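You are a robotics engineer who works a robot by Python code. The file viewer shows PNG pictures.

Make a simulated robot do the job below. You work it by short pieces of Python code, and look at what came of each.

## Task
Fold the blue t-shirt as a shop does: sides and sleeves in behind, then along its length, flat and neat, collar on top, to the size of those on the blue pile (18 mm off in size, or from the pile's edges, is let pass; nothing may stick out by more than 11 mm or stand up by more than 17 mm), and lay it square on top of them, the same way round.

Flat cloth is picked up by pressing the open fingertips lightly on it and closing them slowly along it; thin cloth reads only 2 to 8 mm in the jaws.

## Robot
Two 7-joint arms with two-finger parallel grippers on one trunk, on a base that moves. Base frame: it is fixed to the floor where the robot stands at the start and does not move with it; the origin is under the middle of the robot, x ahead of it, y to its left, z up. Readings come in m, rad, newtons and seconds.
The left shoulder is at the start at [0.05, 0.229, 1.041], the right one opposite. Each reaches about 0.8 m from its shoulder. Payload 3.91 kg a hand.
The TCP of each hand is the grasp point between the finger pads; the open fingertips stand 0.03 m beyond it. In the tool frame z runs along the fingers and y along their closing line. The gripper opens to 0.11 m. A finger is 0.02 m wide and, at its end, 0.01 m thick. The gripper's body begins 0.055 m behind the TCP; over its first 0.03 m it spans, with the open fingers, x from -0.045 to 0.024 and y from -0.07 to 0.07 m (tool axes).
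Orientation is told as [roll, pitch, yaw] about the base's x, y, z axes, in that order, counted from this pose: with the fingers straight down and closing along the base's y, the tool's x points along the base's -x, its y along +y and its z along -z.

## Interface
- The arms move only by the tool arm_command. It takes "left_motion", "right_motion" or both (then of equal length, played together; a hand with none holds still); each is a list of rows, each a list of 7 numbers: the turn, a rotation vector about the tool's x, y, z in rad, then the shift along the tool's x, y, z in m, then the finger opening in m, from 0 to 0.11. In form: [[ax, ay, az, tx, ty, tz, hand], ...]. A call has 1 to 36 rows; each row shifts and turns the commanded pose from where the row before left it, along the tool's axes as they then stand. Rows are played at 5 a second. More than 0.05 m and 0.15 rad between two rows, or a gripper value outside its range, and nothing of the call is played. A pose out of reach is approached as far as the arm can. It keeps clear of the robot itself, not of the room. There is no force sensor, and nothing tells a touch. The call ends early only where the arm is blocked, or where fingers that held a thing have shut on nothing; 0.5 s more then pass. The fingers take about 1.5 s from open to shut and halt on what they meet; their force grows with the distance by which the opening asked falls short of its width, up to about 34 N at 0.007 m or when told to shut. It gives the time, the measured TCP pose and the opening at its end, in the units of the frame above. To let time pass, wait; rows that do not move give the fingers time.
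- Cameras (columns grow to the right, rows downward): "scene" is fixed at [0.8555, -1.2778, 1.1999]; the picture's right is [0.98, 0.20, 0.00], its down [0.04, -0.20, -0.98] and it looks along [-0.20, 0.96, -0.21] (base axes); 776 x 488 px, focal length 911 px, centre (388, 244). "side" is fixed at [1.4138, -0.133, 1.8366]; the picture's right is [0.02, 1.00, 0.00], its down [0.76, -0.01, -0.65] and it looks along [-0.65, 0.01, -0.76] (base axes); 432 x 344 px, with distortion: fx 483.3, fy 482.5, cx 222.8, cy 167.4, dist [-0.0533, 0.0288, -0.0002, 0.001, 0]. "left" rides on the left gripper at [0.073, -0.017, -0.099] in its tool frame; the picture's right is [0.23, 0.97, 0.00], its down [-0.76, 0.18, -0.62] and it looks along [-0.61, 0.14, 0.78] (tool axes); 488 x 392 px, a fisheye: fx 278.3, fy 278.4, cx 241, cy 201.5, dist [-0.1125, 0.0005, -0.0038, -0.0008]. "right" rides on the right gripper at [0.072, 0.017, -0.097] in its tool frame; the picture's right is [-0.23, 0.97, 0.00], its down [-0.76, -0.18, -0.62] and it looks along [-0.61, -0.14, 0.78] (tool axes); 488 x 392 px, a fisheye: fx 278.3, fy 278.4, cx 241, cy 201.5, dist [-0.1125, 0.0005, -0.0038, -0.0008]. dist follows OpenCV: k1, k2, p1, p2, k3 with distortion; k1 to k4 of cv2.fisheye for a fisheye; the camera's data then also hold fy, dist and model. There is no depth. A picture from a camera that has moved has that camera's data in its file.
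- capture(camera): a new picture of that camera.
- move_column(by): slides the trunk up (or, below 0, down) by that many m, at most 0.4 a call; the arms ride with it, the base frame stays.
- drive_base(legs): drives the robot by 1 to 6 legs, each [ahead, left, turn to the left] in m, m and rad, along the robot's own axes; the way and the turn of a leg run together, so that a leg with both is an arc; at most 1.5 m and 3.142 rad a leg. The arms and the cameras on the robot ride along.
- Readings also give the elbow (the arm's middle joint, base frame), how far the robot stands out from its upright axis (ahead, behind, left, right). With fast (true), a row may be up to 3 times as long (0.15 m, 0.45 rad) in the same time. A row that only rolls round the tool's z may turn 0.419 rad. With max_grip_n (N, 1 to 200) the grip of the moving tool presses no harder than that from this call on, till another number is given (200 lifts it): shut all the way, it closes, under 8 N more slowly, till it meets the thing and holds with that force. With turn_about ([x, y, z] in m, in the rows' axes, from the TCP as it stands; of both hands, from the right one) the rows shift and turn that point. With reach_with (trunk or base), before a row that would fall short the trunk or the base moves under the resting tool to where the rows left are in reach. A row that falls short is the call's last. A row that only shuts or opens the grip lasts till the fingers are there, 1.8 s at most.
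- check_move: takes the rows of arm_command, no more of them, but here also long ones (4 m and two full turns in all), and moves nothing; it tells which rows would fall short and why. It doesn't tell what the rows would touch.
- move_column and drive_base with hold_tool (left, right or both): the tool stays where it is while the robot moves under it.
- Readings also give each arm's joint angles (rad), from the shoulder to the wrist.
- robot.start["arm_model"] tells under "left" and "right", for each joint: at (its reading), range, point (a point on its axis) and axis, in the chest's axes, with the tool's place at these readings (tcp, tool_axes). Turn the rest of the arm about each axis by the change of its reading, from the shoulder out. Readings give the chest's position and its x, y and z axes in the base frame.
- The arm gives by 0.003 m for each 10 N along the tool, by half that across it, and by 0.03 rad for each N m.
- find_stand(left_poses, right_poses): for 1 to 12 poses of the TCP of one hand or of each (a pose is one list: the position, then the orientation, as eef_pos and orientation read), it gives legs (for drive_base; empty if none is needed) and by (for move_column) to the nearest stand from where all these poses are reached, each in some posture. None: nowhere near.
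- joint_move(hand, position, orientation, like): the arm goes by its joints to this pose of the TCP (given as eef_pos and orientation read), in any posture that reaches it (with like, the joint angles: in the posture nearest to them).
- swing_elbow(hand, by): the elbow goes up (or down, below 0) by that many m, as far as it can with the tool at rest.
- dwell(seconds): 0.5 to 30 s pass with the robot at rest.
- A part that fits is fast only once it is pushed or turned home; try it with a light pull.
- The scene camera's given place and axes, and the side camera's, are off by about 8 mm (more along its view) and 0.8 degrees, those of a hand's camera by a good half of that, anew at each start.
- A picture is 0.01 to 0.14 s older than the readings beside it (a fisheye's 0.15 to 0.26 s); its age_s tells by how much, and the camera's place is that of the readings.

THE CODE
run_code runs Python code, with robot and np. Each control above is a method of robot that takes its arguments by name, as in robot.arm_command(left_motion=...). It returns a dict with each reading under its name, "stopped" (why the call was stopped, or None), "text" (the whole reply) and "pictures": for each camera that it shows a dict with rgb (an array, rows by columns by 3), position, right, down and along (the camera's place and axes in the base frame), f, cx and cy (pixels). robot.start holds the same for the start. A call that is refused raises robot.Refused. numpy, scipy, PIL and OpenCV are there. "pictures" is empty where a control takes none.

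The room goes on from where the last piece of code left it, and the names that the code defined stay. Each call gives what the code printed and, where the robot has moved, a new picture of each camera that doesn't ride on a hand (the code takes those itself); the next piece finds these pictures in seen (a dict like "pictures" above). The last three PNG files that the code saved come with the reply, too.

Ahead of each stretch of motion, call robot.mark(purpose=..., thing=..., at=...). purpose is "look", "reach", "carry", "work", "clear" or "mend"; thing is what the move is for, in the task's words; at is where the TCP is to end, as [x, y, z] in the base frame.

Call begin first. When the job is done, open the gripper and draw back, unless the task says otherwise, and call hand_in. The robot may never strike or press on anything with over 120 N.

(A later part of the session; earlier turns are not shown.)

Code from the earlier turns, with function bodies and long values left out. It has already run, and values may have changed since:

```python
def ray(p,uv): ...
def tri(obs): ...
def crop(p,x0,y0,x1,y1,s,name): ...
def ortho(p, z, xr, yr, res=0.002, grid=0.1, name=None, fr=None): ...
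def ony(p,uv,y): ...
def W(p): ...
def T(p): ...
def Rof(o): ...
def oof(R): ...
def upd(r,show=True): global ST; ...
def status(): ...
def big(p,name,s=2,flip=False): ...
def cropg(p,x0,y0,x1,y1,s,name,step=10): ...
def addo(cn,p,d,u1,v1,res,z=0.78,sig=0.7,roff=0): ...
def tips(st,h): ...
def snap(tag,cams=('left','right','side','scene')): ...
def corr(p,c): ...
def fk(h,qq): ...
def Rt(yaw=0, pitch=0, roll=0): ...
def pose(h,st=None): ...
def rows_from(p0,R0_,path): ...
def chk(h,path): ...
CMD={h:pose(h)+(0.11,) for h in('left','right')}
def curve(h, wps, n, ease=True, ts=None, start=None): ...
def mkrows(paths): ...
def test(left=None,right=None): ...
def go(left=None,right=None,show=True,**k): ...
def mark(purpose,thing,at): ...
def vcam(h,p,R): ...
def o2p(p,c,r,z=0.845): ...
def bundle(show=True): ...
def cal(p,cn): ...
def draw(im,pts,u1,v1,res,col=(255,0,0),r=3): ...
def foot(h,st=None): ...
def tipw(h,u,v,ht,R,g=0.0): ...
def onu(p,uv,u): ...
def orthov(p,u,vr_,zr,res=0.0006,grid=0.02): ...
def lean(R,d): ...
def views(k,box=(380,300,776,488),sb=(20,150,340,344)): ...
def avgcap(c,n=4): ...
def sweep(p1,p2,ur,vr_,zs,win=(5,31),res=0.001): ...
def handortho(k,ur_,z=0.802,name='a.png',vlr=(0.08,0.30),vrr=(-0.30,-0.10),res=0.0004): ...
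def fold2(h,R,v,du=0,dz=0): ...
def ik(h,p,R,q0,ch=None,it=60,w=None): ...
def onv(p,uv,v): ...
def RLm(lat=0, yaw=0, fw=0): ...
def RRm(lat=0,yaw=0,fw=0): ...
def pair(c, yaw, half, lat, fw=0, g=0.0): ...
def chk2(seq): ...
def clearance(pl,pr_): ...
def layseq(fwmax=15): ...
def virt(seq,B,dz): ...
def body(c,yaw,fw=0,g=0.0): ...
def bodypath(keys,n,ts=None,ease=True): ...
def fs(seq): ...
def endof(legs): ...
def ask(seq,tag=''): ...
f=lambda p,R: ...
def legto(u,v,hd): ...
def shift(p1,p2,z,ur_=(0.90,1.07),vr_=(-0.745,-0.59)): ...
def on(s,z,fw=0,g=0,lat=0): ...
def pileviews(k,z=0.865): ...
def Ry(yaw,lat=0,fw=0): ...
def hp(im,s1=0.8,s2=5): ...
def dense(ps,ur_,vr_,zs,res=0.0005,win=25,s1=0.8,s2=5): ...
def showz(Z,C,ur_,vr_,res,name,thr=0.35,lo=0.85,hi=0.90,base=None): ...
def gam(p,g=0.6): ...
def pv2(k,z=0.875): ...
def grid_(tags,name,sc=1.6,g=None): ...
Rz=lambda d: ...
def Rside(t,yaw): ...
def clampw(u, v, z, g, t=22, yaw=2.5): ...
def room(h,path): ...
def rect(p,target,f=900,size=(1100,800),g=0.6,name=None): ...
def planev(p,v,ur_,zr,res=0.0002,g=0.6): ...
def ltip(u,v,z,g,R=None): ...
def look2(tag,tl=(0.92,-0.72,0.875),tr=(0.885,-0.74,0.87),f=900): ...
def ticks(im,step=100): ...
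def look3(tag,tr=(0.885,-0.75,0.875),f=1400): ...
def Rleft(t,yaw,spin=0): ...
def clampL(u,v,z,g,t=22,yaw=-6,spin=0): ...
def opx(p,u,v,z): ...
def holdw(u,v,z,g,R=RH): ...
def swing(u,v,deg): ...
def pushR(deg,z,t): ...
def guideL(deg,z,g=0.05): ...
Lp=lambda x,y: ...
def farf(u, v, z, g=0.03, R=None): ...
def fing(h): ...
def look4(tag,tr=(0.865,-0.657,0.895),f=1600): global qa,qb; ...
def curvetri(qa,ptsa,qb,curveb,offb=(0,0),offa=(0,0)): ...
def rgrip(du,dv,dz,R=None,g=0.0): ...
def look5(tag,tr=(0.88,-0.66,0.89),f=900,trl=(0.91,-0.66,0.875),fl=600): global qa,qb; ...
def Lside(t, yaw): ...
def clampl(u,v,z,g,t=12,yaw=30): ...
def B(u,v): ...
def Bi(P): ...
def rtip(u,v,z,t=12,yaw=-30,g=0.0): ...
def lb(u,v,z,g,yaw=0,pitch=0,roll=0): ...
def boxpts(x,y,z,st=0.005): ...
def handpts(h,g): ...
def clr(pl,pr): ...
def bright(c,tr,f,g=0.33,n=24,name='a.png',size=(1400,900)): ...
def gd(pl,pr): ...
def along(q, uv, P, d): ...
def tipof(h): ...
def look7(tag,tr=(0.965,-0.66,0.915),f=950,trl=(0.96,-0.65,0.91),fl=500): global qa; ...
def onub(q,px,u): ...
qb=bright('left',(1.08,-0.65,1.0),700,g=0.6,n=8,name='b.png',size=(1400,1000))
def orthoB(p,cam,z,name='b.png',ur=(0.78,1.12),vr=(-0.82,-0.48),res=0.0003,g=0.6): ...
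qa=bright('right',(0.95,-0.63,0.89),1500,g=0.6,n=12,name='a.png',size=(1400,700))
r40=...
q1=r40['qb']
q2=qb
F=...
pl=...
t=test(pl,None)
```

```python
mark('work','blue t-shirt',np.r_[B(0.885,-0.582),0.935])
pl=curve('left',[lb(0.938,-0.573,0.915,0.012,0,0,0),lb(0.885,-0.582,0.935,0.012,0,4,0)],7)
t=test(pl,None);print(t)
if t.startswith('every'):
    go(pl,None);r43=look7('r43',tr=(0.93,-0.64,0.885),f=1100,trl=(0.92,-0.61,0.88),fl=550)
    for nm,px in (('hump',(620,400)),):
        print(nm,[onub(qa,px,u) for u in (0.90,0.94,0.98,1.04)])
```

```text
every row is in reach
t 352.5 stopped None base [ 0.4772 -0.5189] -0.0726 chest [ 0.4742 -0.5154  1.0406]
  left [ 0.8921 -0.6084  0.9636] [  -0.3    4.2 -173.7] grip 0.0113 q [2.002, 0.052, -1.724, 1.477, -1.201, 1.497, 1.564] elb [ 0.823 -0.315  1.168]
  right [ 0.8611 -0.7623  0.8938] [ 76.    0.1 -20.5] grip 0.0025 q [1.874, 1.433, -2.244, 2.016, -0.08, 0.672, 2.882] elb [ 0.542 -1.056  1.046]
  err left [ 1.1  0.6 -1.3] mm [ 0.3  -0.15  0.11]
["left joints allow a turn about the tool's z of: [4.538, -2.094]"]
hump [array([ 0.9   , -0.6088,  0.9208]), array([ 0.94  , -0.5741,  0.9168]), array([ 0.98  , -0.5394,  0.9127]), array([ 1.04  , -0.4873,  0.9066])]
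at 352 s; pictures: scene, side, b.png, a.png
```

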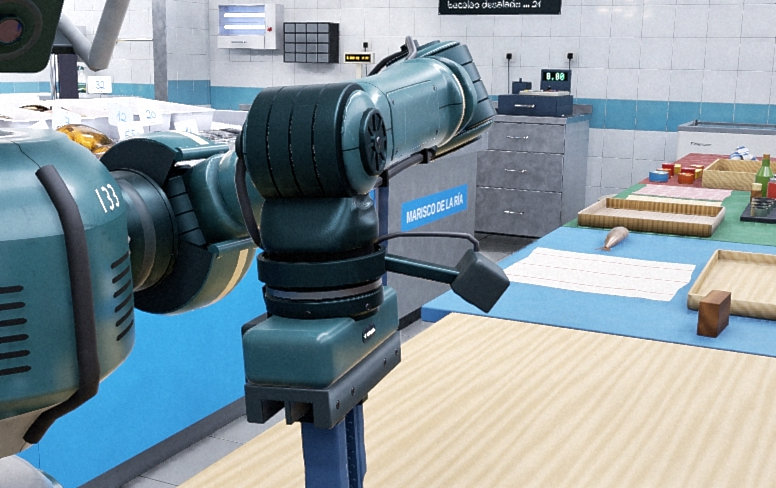

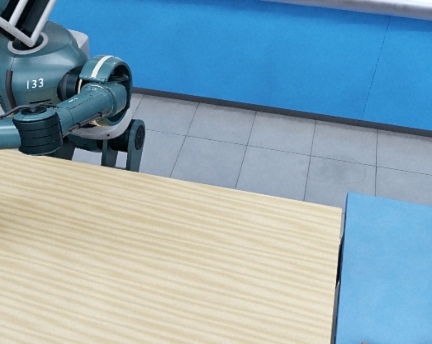

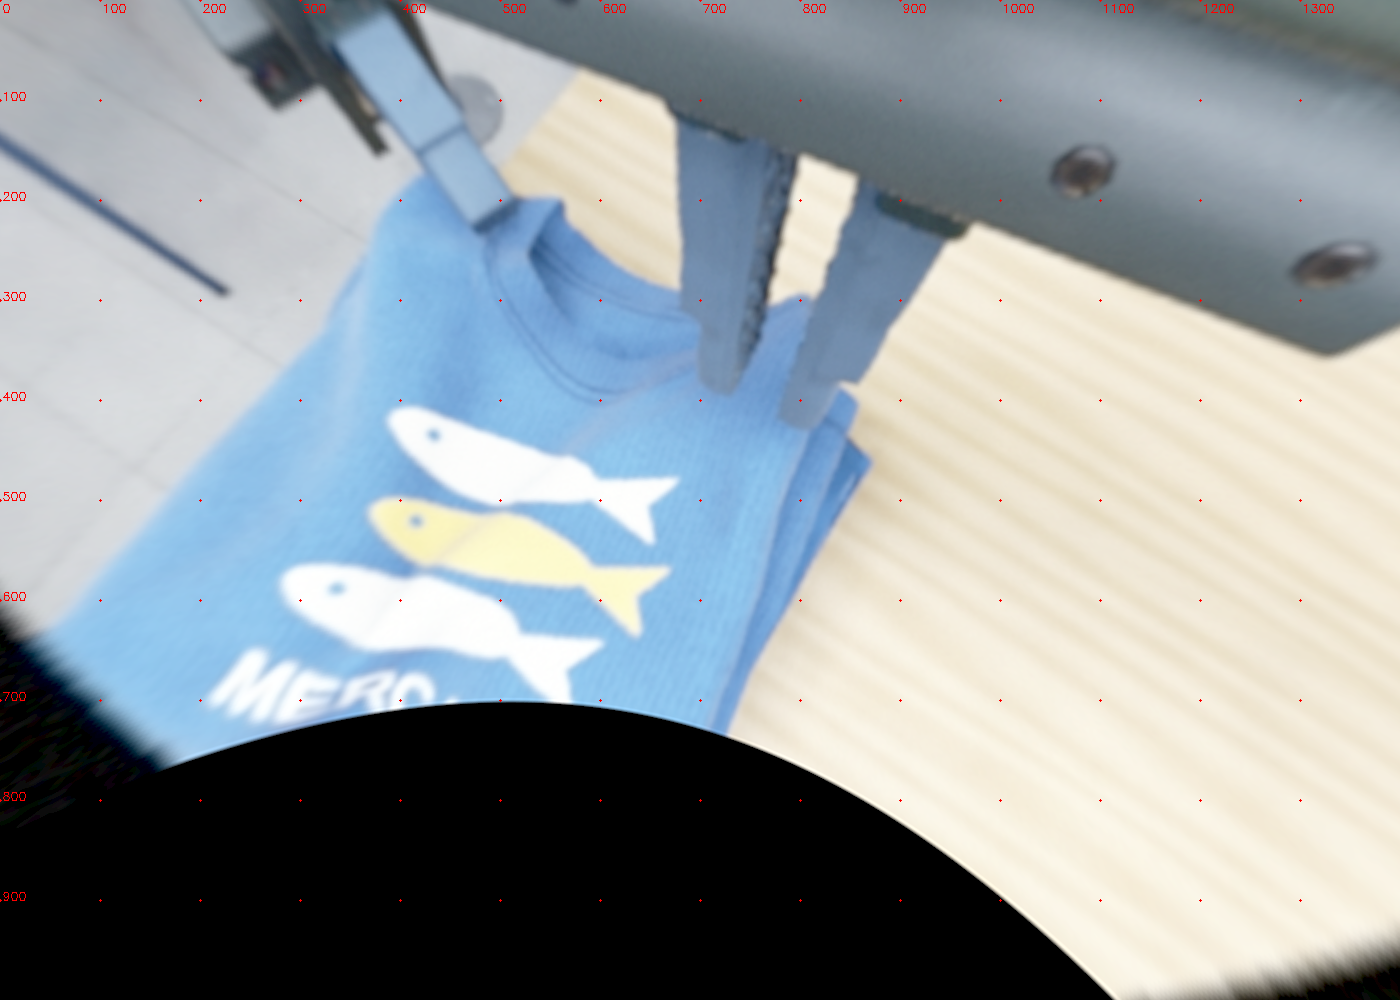

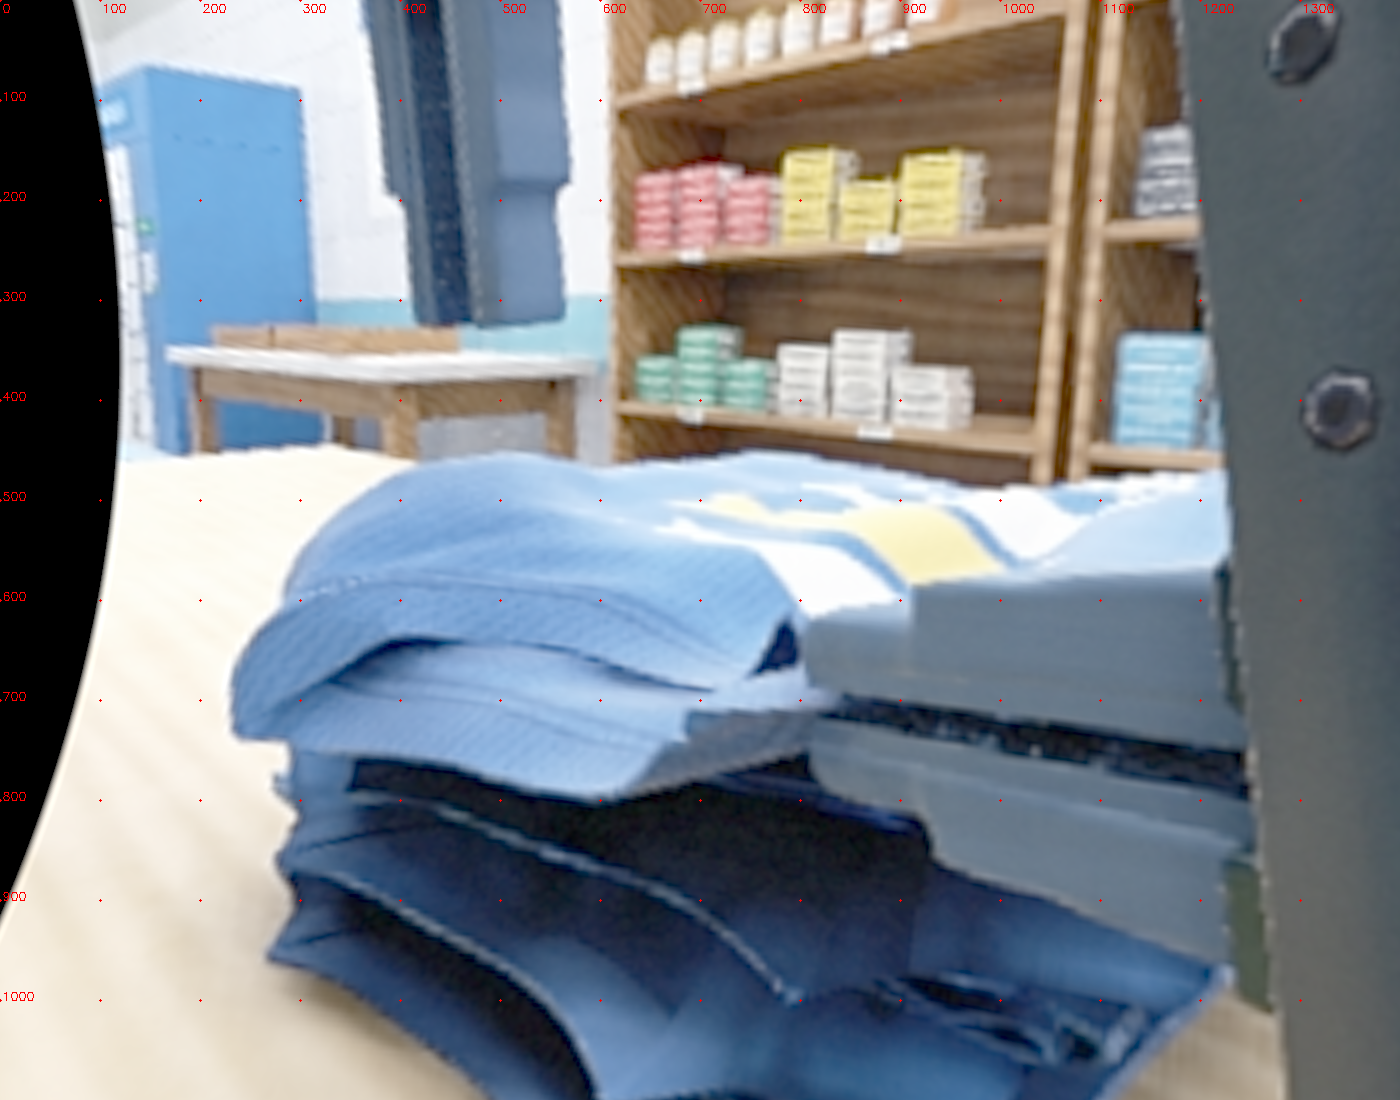

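```python
def pats(pts,zup=0.915,g=0.012,end=None,nd=6,nu=3):
    # pts: (u,v,zdown,du,dv,pitch); flowing hops with a press at each
    pl=[];st=CMD['left']
    for (u,v,z,du,dv,pit) in pts:
        wps=[]
        cur=st[0]+0.03*st[1][:,2]
        if cur[2]<zup-0.01:
            c=Bi(cur);wps.append((st[0]+np.array([0,0,zup-0.008-cur[2]]),st[1],g))
        wps+=[lb(u-du,v-dv,zup,g,0,pit,0),lb(u-du*0.4,v-dv*0.4,z+0.014,g,0,pit,0),lb(u,v,z,g,0,pit,0)]
        L=sum(np.linalg.norm(a[0]-b[0]) for a,b in zip([st]+wps[:-1],wps))
        seg=curve('left',wps,max(6,int(L/0.016)+2),start=st);pl+=seg+[seg[-1]];st=seg[-1]
    if end is not None:
        cur=st[0]+0.03*st[1][:,2]
        wps=[(st[0]+np.array([0,0,zup-cur[2]]),st[1],g),end]
        L=sum(np.linalg.norm(a[0]-b[0]) for a,b in zip([st]+wps[:-1],wps))
        pl+=curve('left',wps,max(5,int(L/0.025)+2),start=st)
    return pl
mark('work','blue t-shirt',np.r_[B(0.99,-0.575),0.873])
pl=pats([(0.895,-0.574,0.872,0,0.009,0),(0.988,-0.577,0.873,0,0.003,0)],end=lb(1.01,-0.585,0.95,0.012,0,8,0))
t=test(pl,None);print(len(pl),t)
if t.startswith('every'):
    go(pl,None);r44=look7('r44',tr=(0.93,-0.64,0.885),f=1100,trl=(0.98,-0.63,0.88),fl=600)
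```

```text
25 every row is in reach
t 358.0 stopped None base [ 0.4772 -0.5189] -0.0726 chest [ 0.4742 -0.5154  1.0406]
  left [ 1.0138 -0.5906  0.9796] [   0.     8.3 -173.6] grip 0.0113 q [1.939, -0.021, -1.761, 1.011, -1.29, 1.552, 1.187] elb [ 0.829 -0.338  1.149]
  right [ 0.8611 -0.7623  0.8939] [ 76.    0.1 -20.5] grip 0.0025 q [1.874, 1.433, -2.244, 2.016, -0.08, 0.672, 2.882] elb [ 0.542 -1.056  1.046]
  err left [ 1.1  1.  -0.1] mm [ 0.03 -0.31  0.2 ]
["left joints allow a turn about the tool's z of: [4.189, -1.92]"]
at 358 s; pictures: scene, side, b.png, a.png
```

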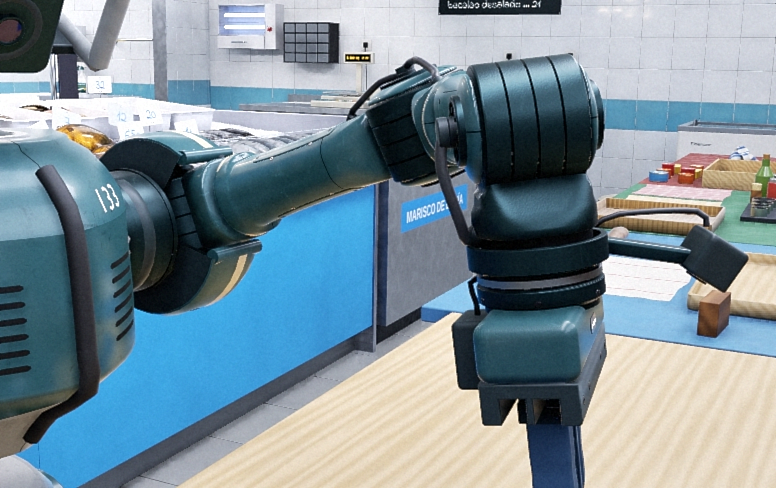

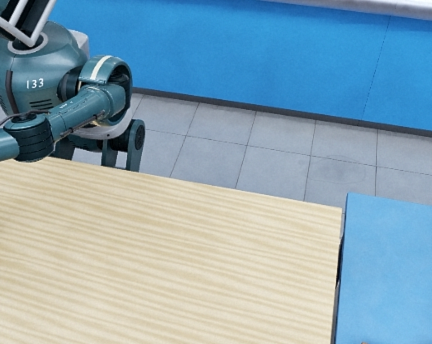

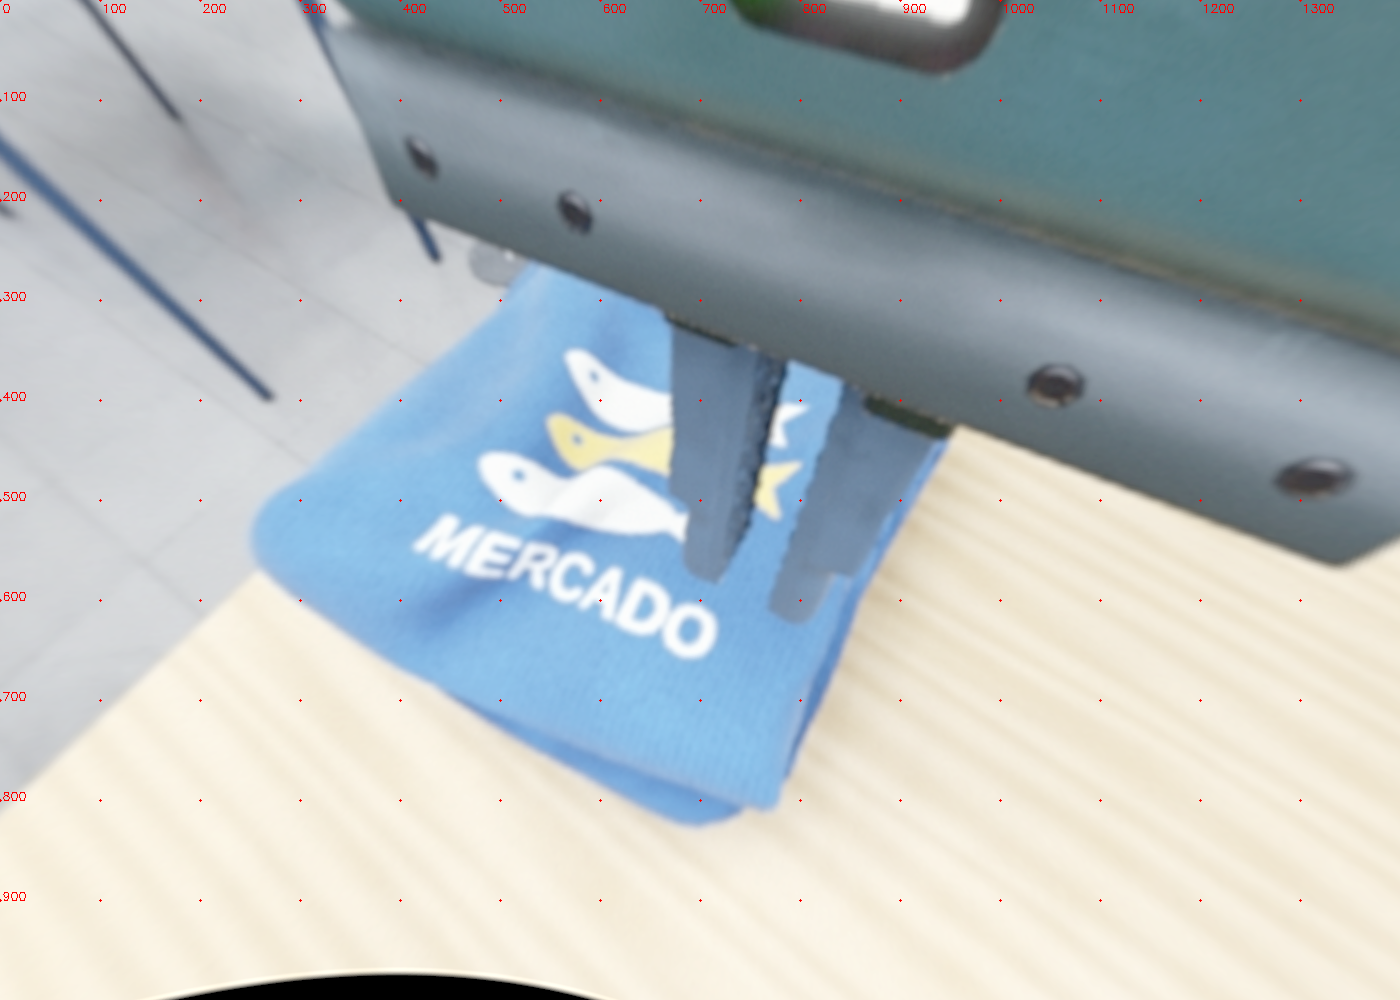

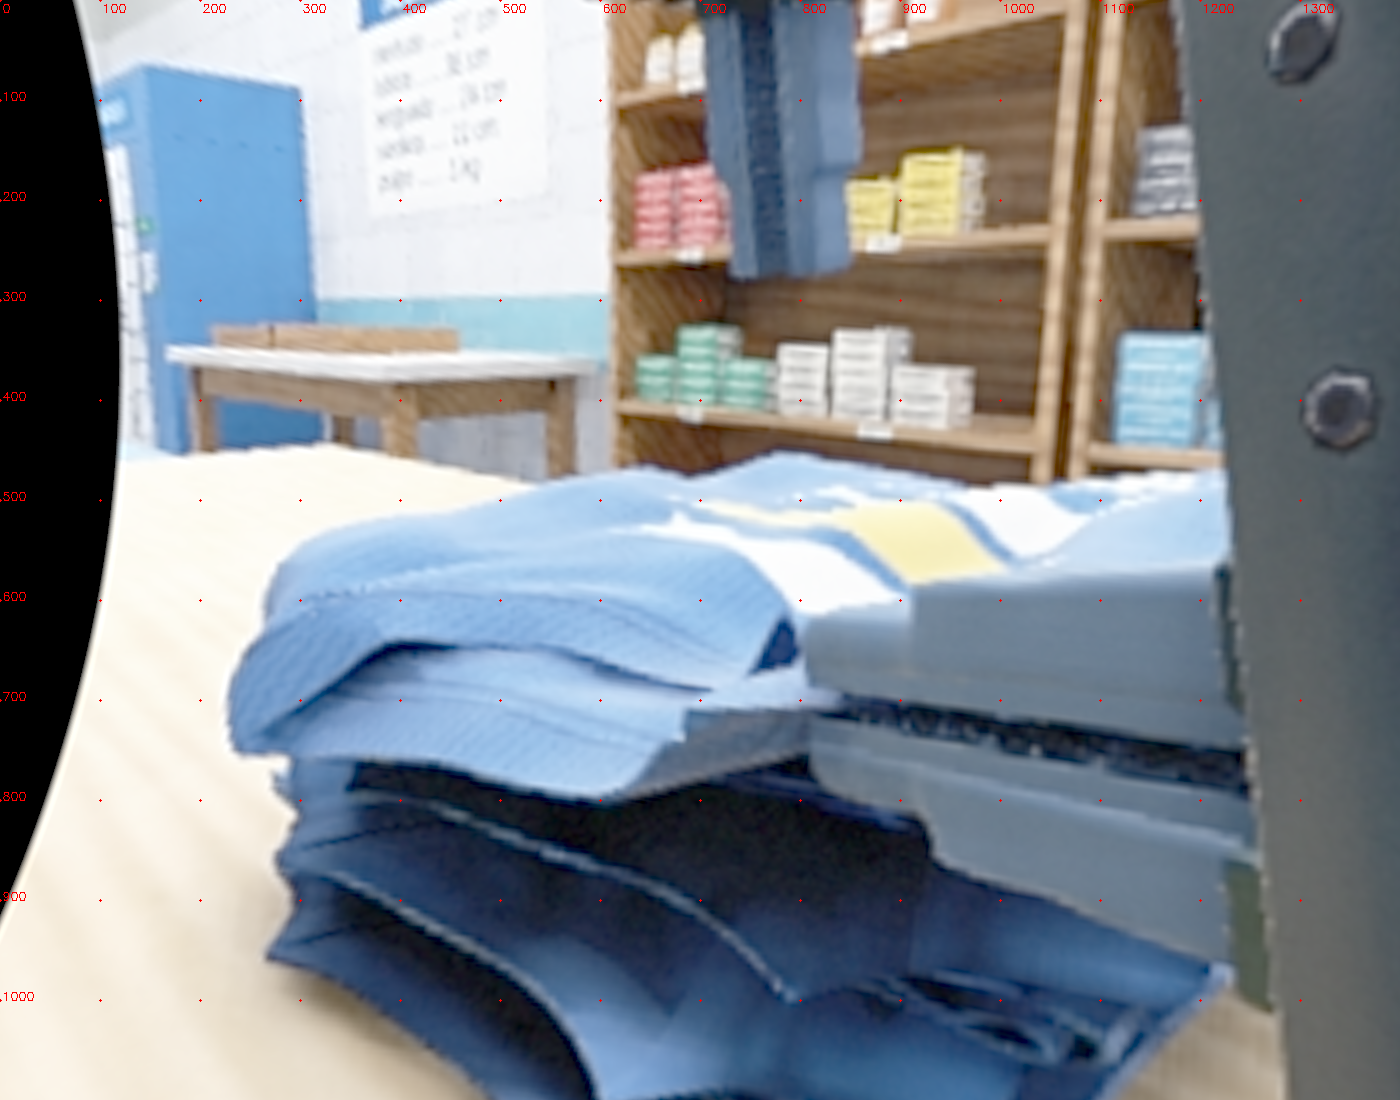

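```python
def onvb(q,px,v):
    d=T(ray(q,px))[0];o=T(q['position']);a=Bi(o);b=Bi(o+d*0.2);t=(v-a[1])/(b[1]-a[1]);return (a+(b-a)*t).round(4)
for px in ((300,550),(400,516),(500,499),(640,467),(690,476),(790,452),(870,468)):
    print(px,onvb(qa,px,-0.57),onub(qa,px,1.045))
for px in ((960,487),(1100,478),(1215,468)):
    print(px,onub(qa,px,1.045),onvb(qa,px,-0.72))
_=orthoB(r44['left'],'left',0.88,name='c.png')
```

```text
(300, 550) [ 0.8422 -0.57    0.8915] [ 1.045  -0.2549  0.8158]
(400, 516) [ 0.8681 -0.57    0.895 ] [ 1.045  -0.3409  0.8438]
(500, 499) [ 0.8987 -0.57    0.8948] [ 1.045  -0.4117  0.8592]
(640, 467) [ 0.9528 -0.57    0.8967] [ 1.045  -0.4927  0.8802]
(690, 476) [ 0.9765 -0.57    0.8913] [ 1.045  -0.5177  0.8787]
(790, 452) [ 1.0334 -0.57    0.893 ] [ 1.045  -0.5627  0.8913]
(870, 468) [ 1.0918 -0.57    0.881 ] [ 1.045  -0.5949  0.8883]
(960, 487) [ 1.045  -0.6278  0.8848] [ 0.8318 -0.72    0.9202]
(1100, 478) [ 1.045  -0.672   0.8916] [ 0.8848 -0.72    0.9149]
(1215, 468) [ 1.045  -0.7034  0.8974] [ 0.9642 -0.72    0.9077]
at 358 s; pictures: c.png
```

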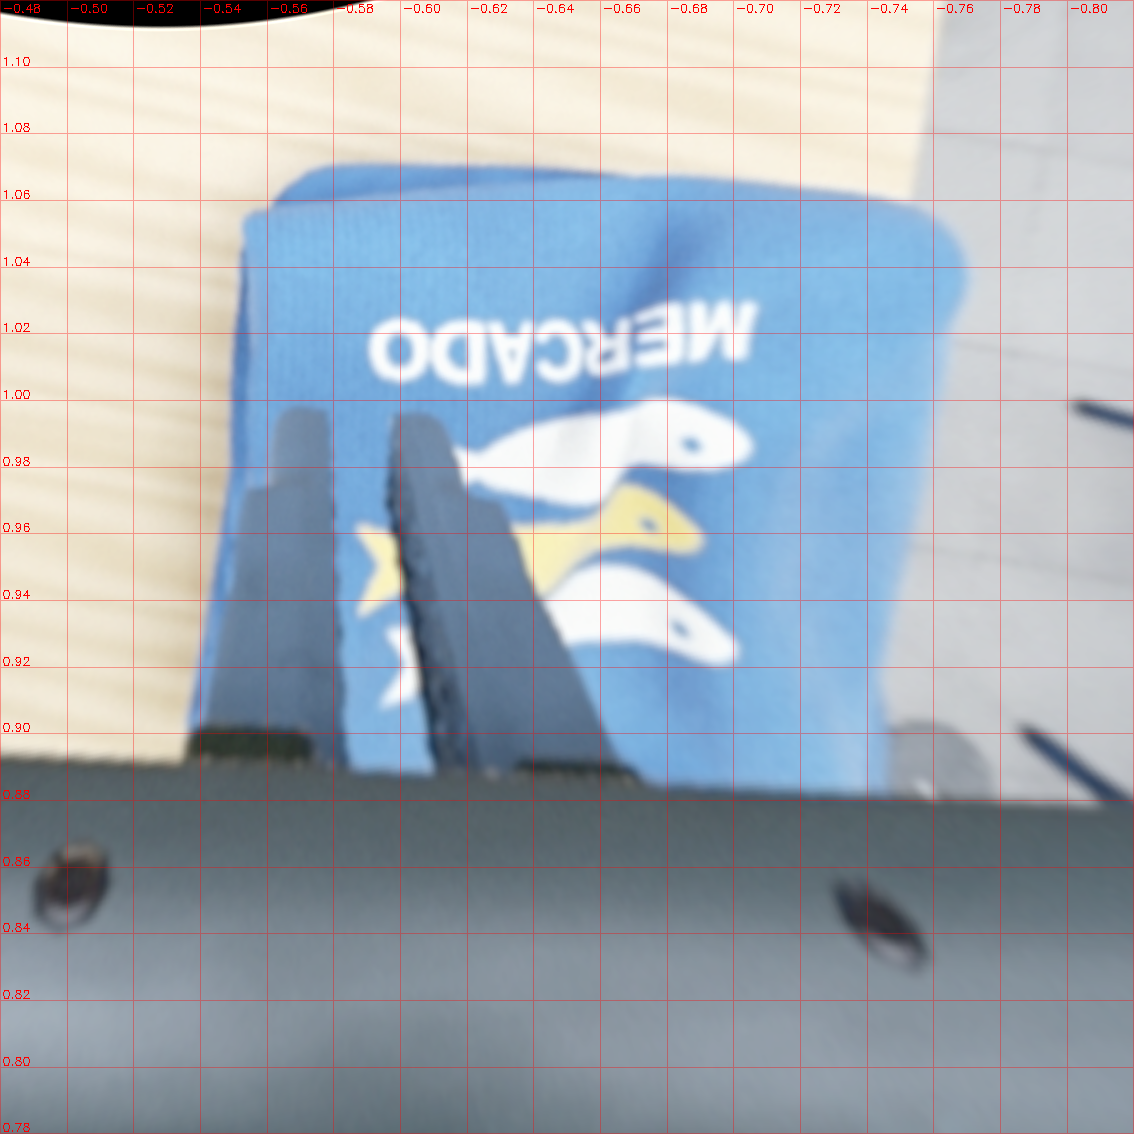

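```python
mark('work','blue t-shirt',np.r_[B(0.955,-0.572),0.868])
pl=pats([(1.037,-0.574,0.869,0.004,0,3),(0.955,-0.571,0.868,0,0.003,0)],end=lb(0.91,-0.585,0.93,0.012,0,0,0))
t=test(pl,None);print(len(pl),t)
if t.startswith('every'):
    go(pl,None);r45=look7('r45',tr=(0.93,-0.64,0.885),f=1100,trl=(0.93,-0.62,0.88),fl=550)
```

```text
26 every row is in reach
t 363.5 stopped None base [ 0.4772 -0.5189] -0.0726 chest [ 0.474  -0.5155  1.0412]
  left [ 0.9191 -0.607   0.9594] [   0.     0.6 -173.6] grip 0.0113 q [1.948, 0.042, -1.721, 1.34, -1.183, 1.532, 1.45] elb [ 0.83  -0.32   1.153]
  right [ 0.861  -0.7624  0.8939] [ 76.    0.1 -20.5] grip 0.0025 q [1.873, 1.433, -2.246, 2.016, -0.077, 0.672, 2.878] elb [ 0.542 -1.056  1.047]
  err left [ 0.9  0.6 -0.6] mm [ 0.07 -0.63  0.2 ]
["left joints allow a turn about the tool's z of: [4.363, -2.094]"]
at 364 s; pictures: scene, side, b.png, a.png
```

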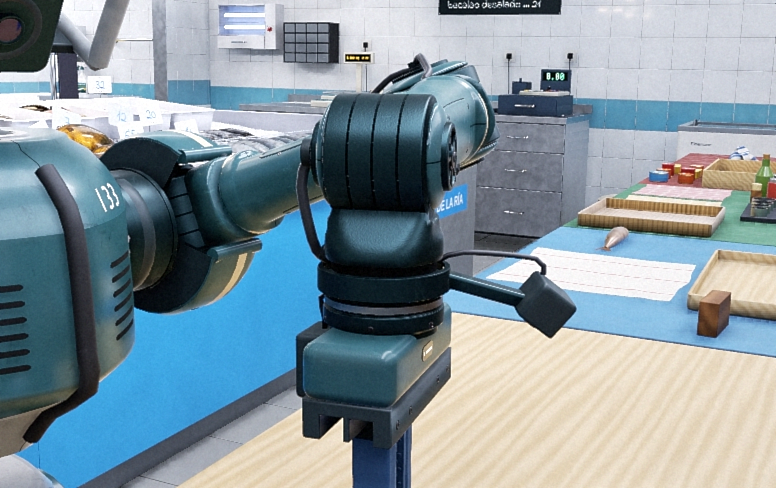

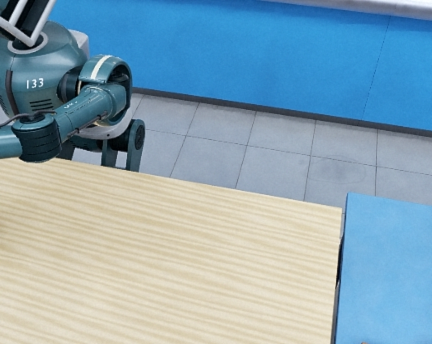

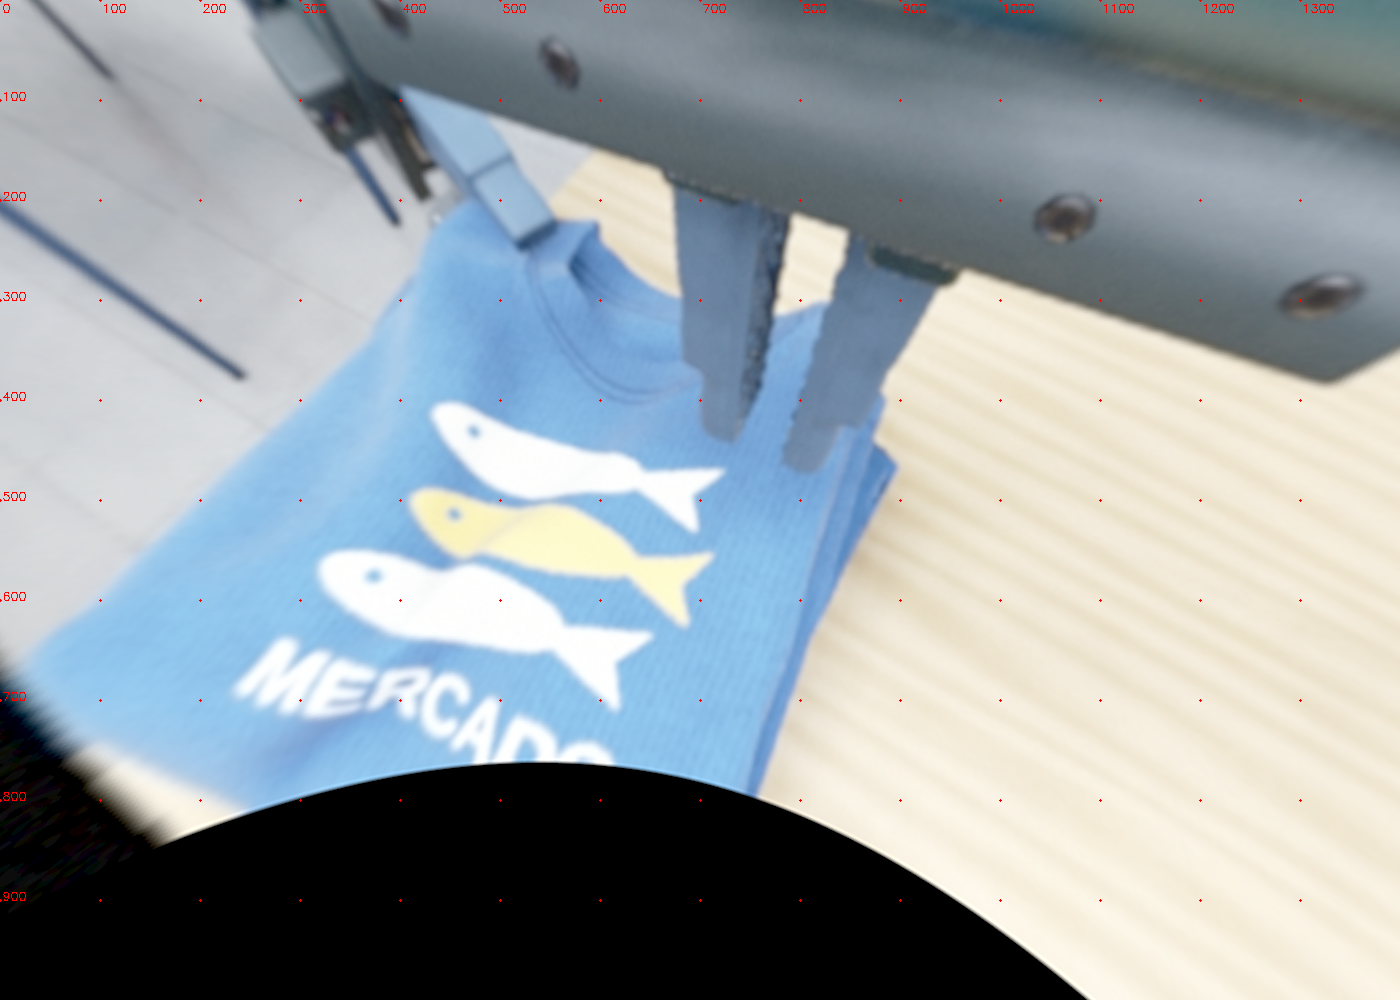

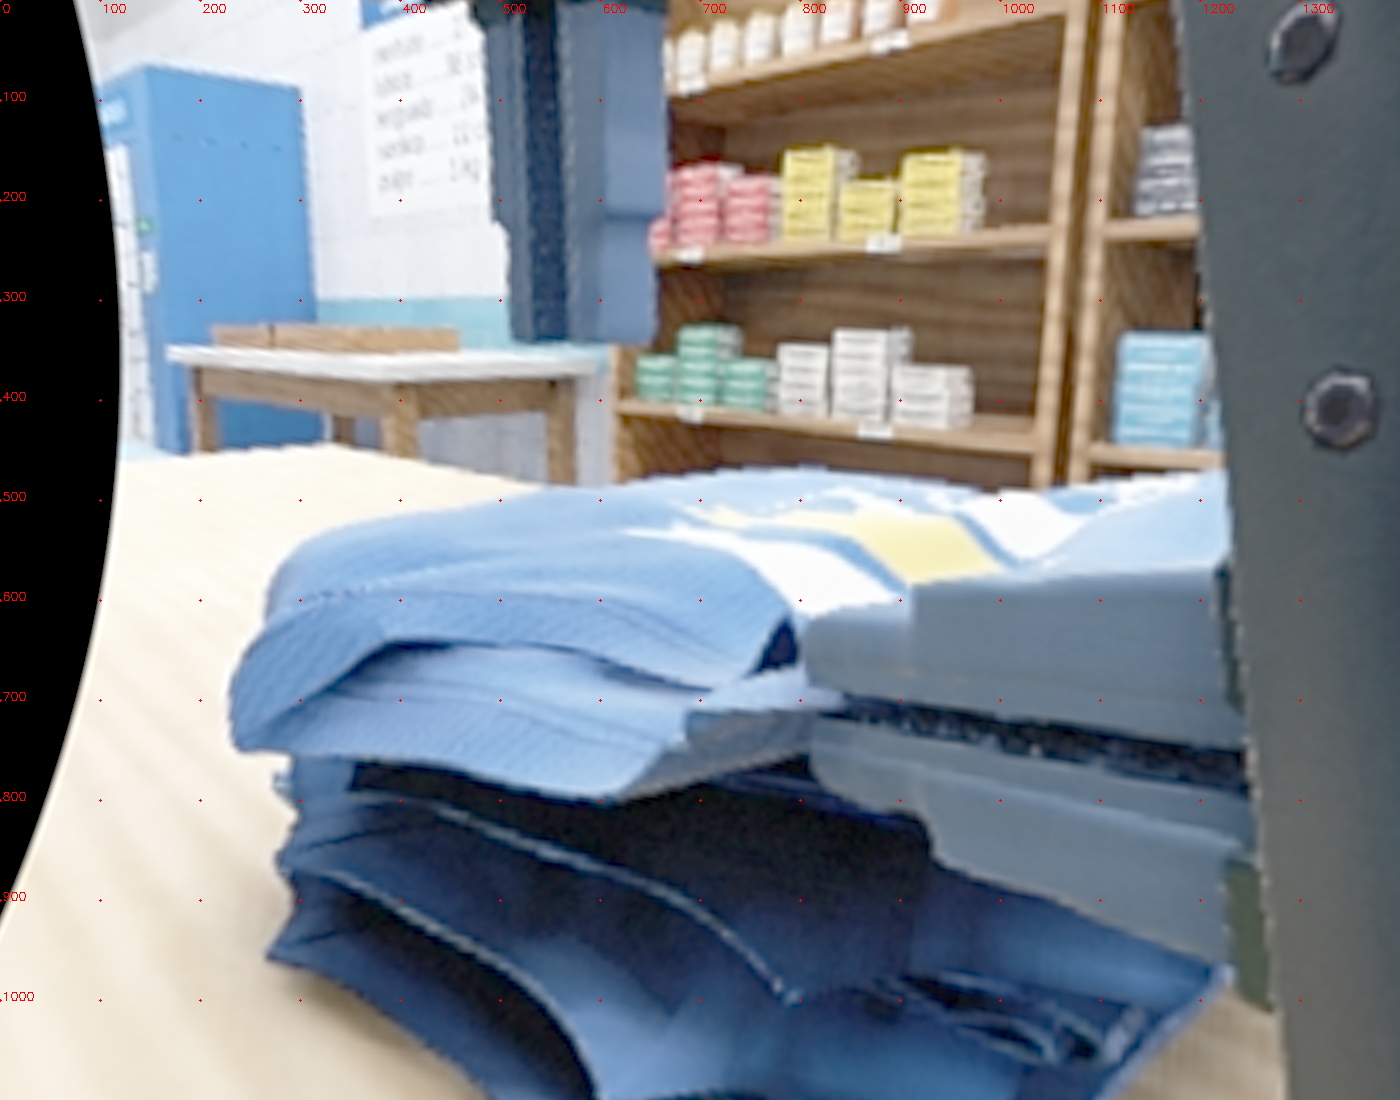

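```python
print('tip in right cam',onub(qa,(600,342),0.905),Bi(tipof('left')))
mark('work','blue t-shirt',np.r_[B(0.866,-0.574),0.868])
pl=pats([(0.918,-0.571,0.868,0,0.003,0),(0.868,-0.573,0.868,0,0.004,0)],zup=0.912,end=lb(0.96,-0.66,0.96,0.012,0,8,-4))
t=test(pl,None);print(len(pl),t)
if t.startswith('every'):
    go(pl,None);r46=look7('r46',tr=(0.93,-0.64,0.885),f=1100,trl=(0.96,-0.68,0.88),fl=600)
    _=orthoB(r46['left'],'left',0.88,name='c.png')
```

```text
tip in right cam [ 0.905  -0.5986  0.9334] [ 0.9113 -0.5846  0.9294]
27 every row is in reach
t 369.4 stopped None base [ 0.4772 -0.5189] -0.0726 chest [ 0.4741 -0.5155  1.0411]
  left [ 0.9765 -0.6711  0.9892] [   3.7    8.  -173.4] grip 0.0113 q [1.953, -0.209, -1.721, 0.888, -1.25, 1.531, 1.269] elb [ 0.813 -0.396  1.15 ]
  right [ 0.861  -0.7624  0.894 ] [ 76.    0.1 -20.5] grip 0.0025 q [1.874, 1.433, -2.246, 2.016, -0.079, 0.672, 2.878] elb [ 0.542 -1.056  1.046]
  err left [ 1.   0.6 -0.4] mm [ 0.37  0.   -0.13]
["left joints allow a turn about the tool's z of: [4.189, -1.745]"]
at 369 s; pictures: scene, side, b.png, a.png, c.png
```

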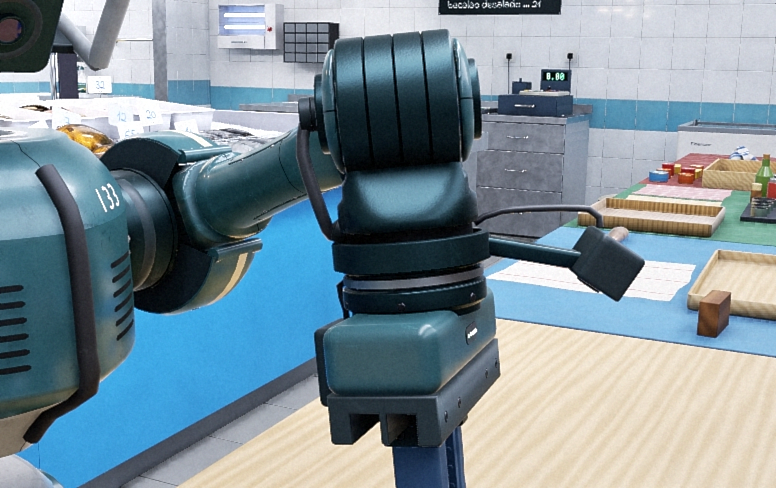

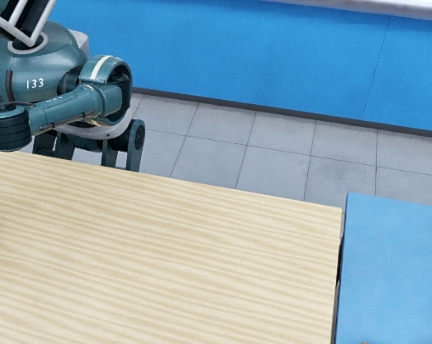

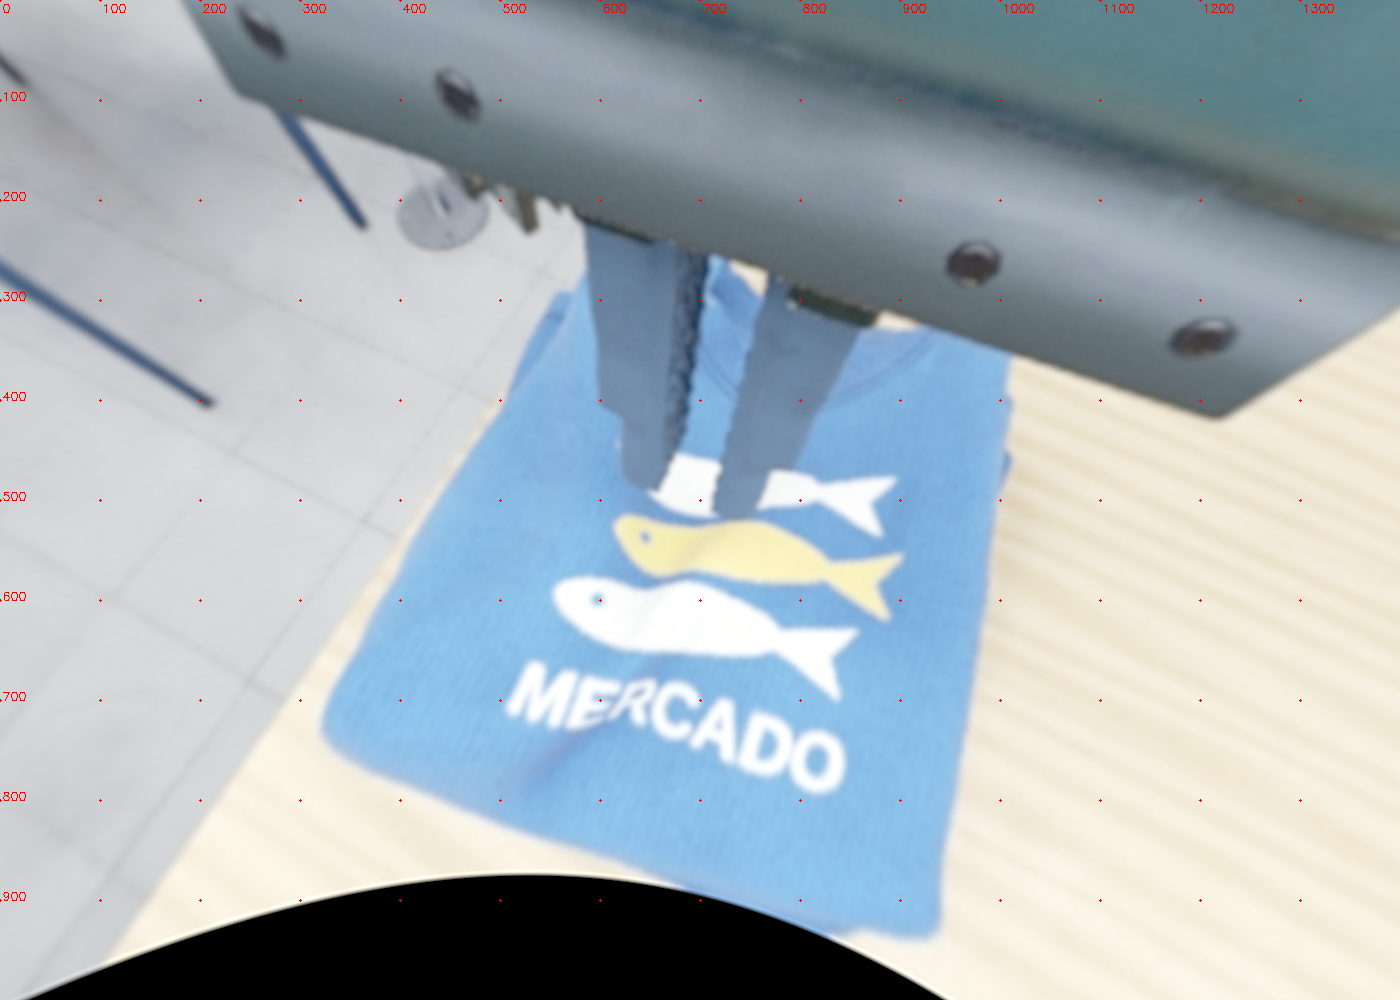

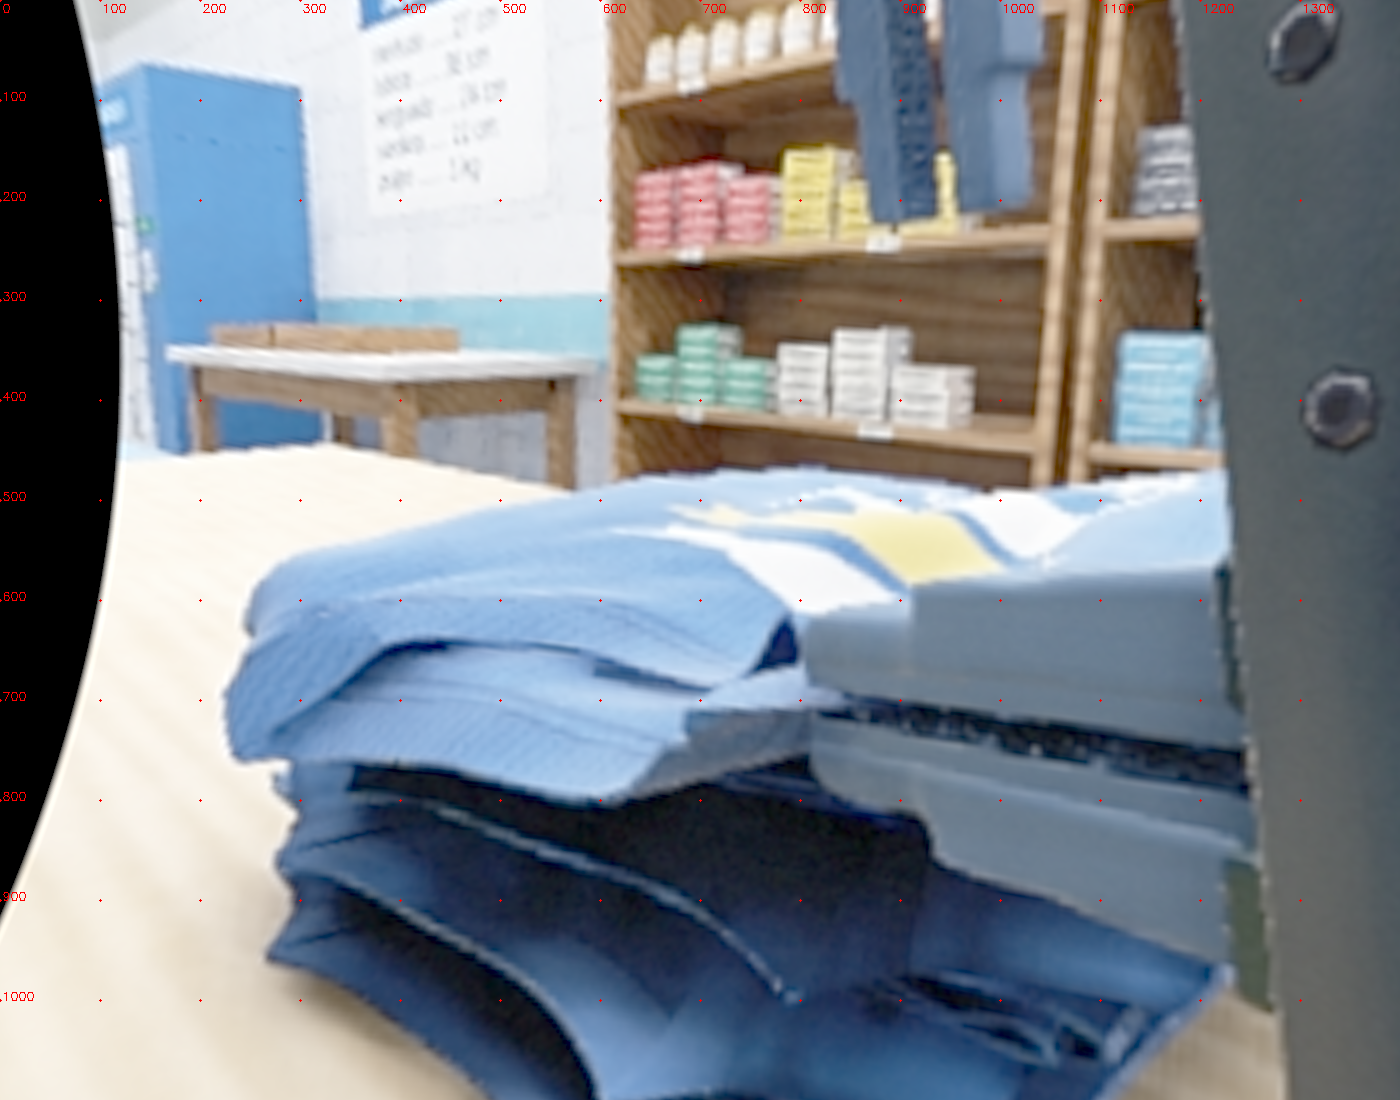

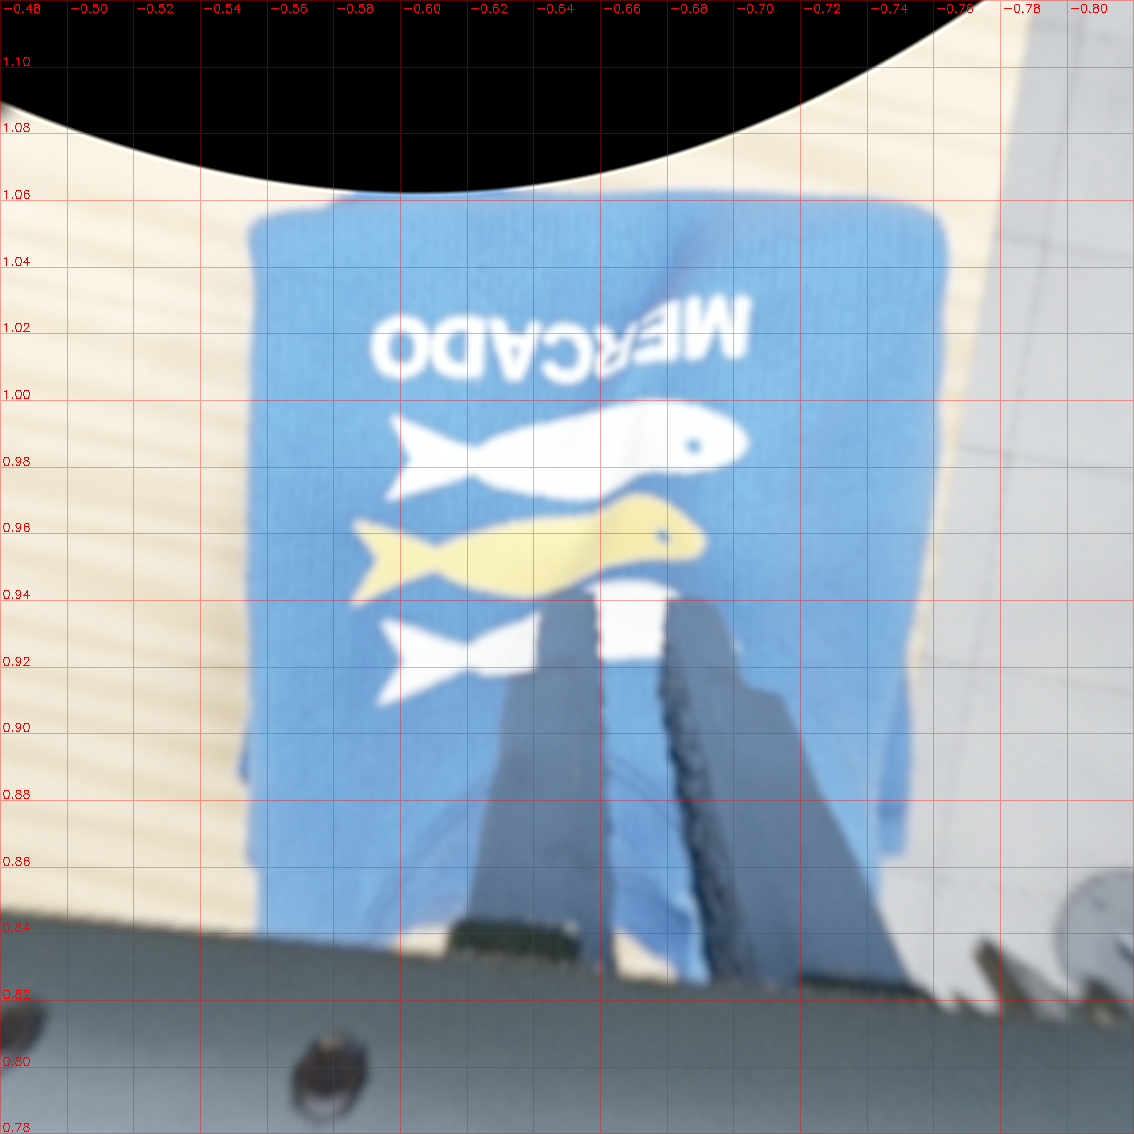

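```python
for (u,v) in ((1.033,-0.735),(0.985,-0.735),(0.94,-0.732),(0.895,-0.725)):
    for pit,rol in ((0,0),(6,0),(12,0),(6,-6),(12,-6),(20,-6)):
        pl=curve('left',[lb(u,v,0.915,0.012,0,pit,rol),lb(u,v,0.87,0.012,0,pit,rol)],10)
        t=test(pl,None)
        if t.startswith('every'):
            print(u,v,pit,rol,clr(pl[-1:],[CMD['right']]));break
    else: print(u,v,'none',t)
```

```text
1.033 -0.735 none left hand would fall short: row 3, 4, 5 (row 3: joint 2 at its end (1 is at the shoulder); short by 0.009 m and 0.017 rad; no clear posture reaches the last pose from here; it does with the base 0.1 m ahead and 0.0 to the left; it does with the tool turned by [-0.401, -0.332, -0.087] rad about the base axes; with reach_with the robot looks for a place from which the rows are in reach)
0.985 -0.735 none left hand would fall short: row 4, 5 (row 4: joint 2 at its end (1 is at the shoulder); short by 0.008 m and 0.017 rad; no clear posture reaches the last pose from here; it does with the base 0.1 m ahead and 0.0 to the left; it does with the tool turned by [-0.192, -0.175, -0.052] rad about the base axes; with reach_with the robot looks for a place from which the rows are in reach)
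0.94 -0.732 20 -6 [0.028]
0.895 -0.725 6 -6 [0.026]
at 369 s; pictures: scene, side
```

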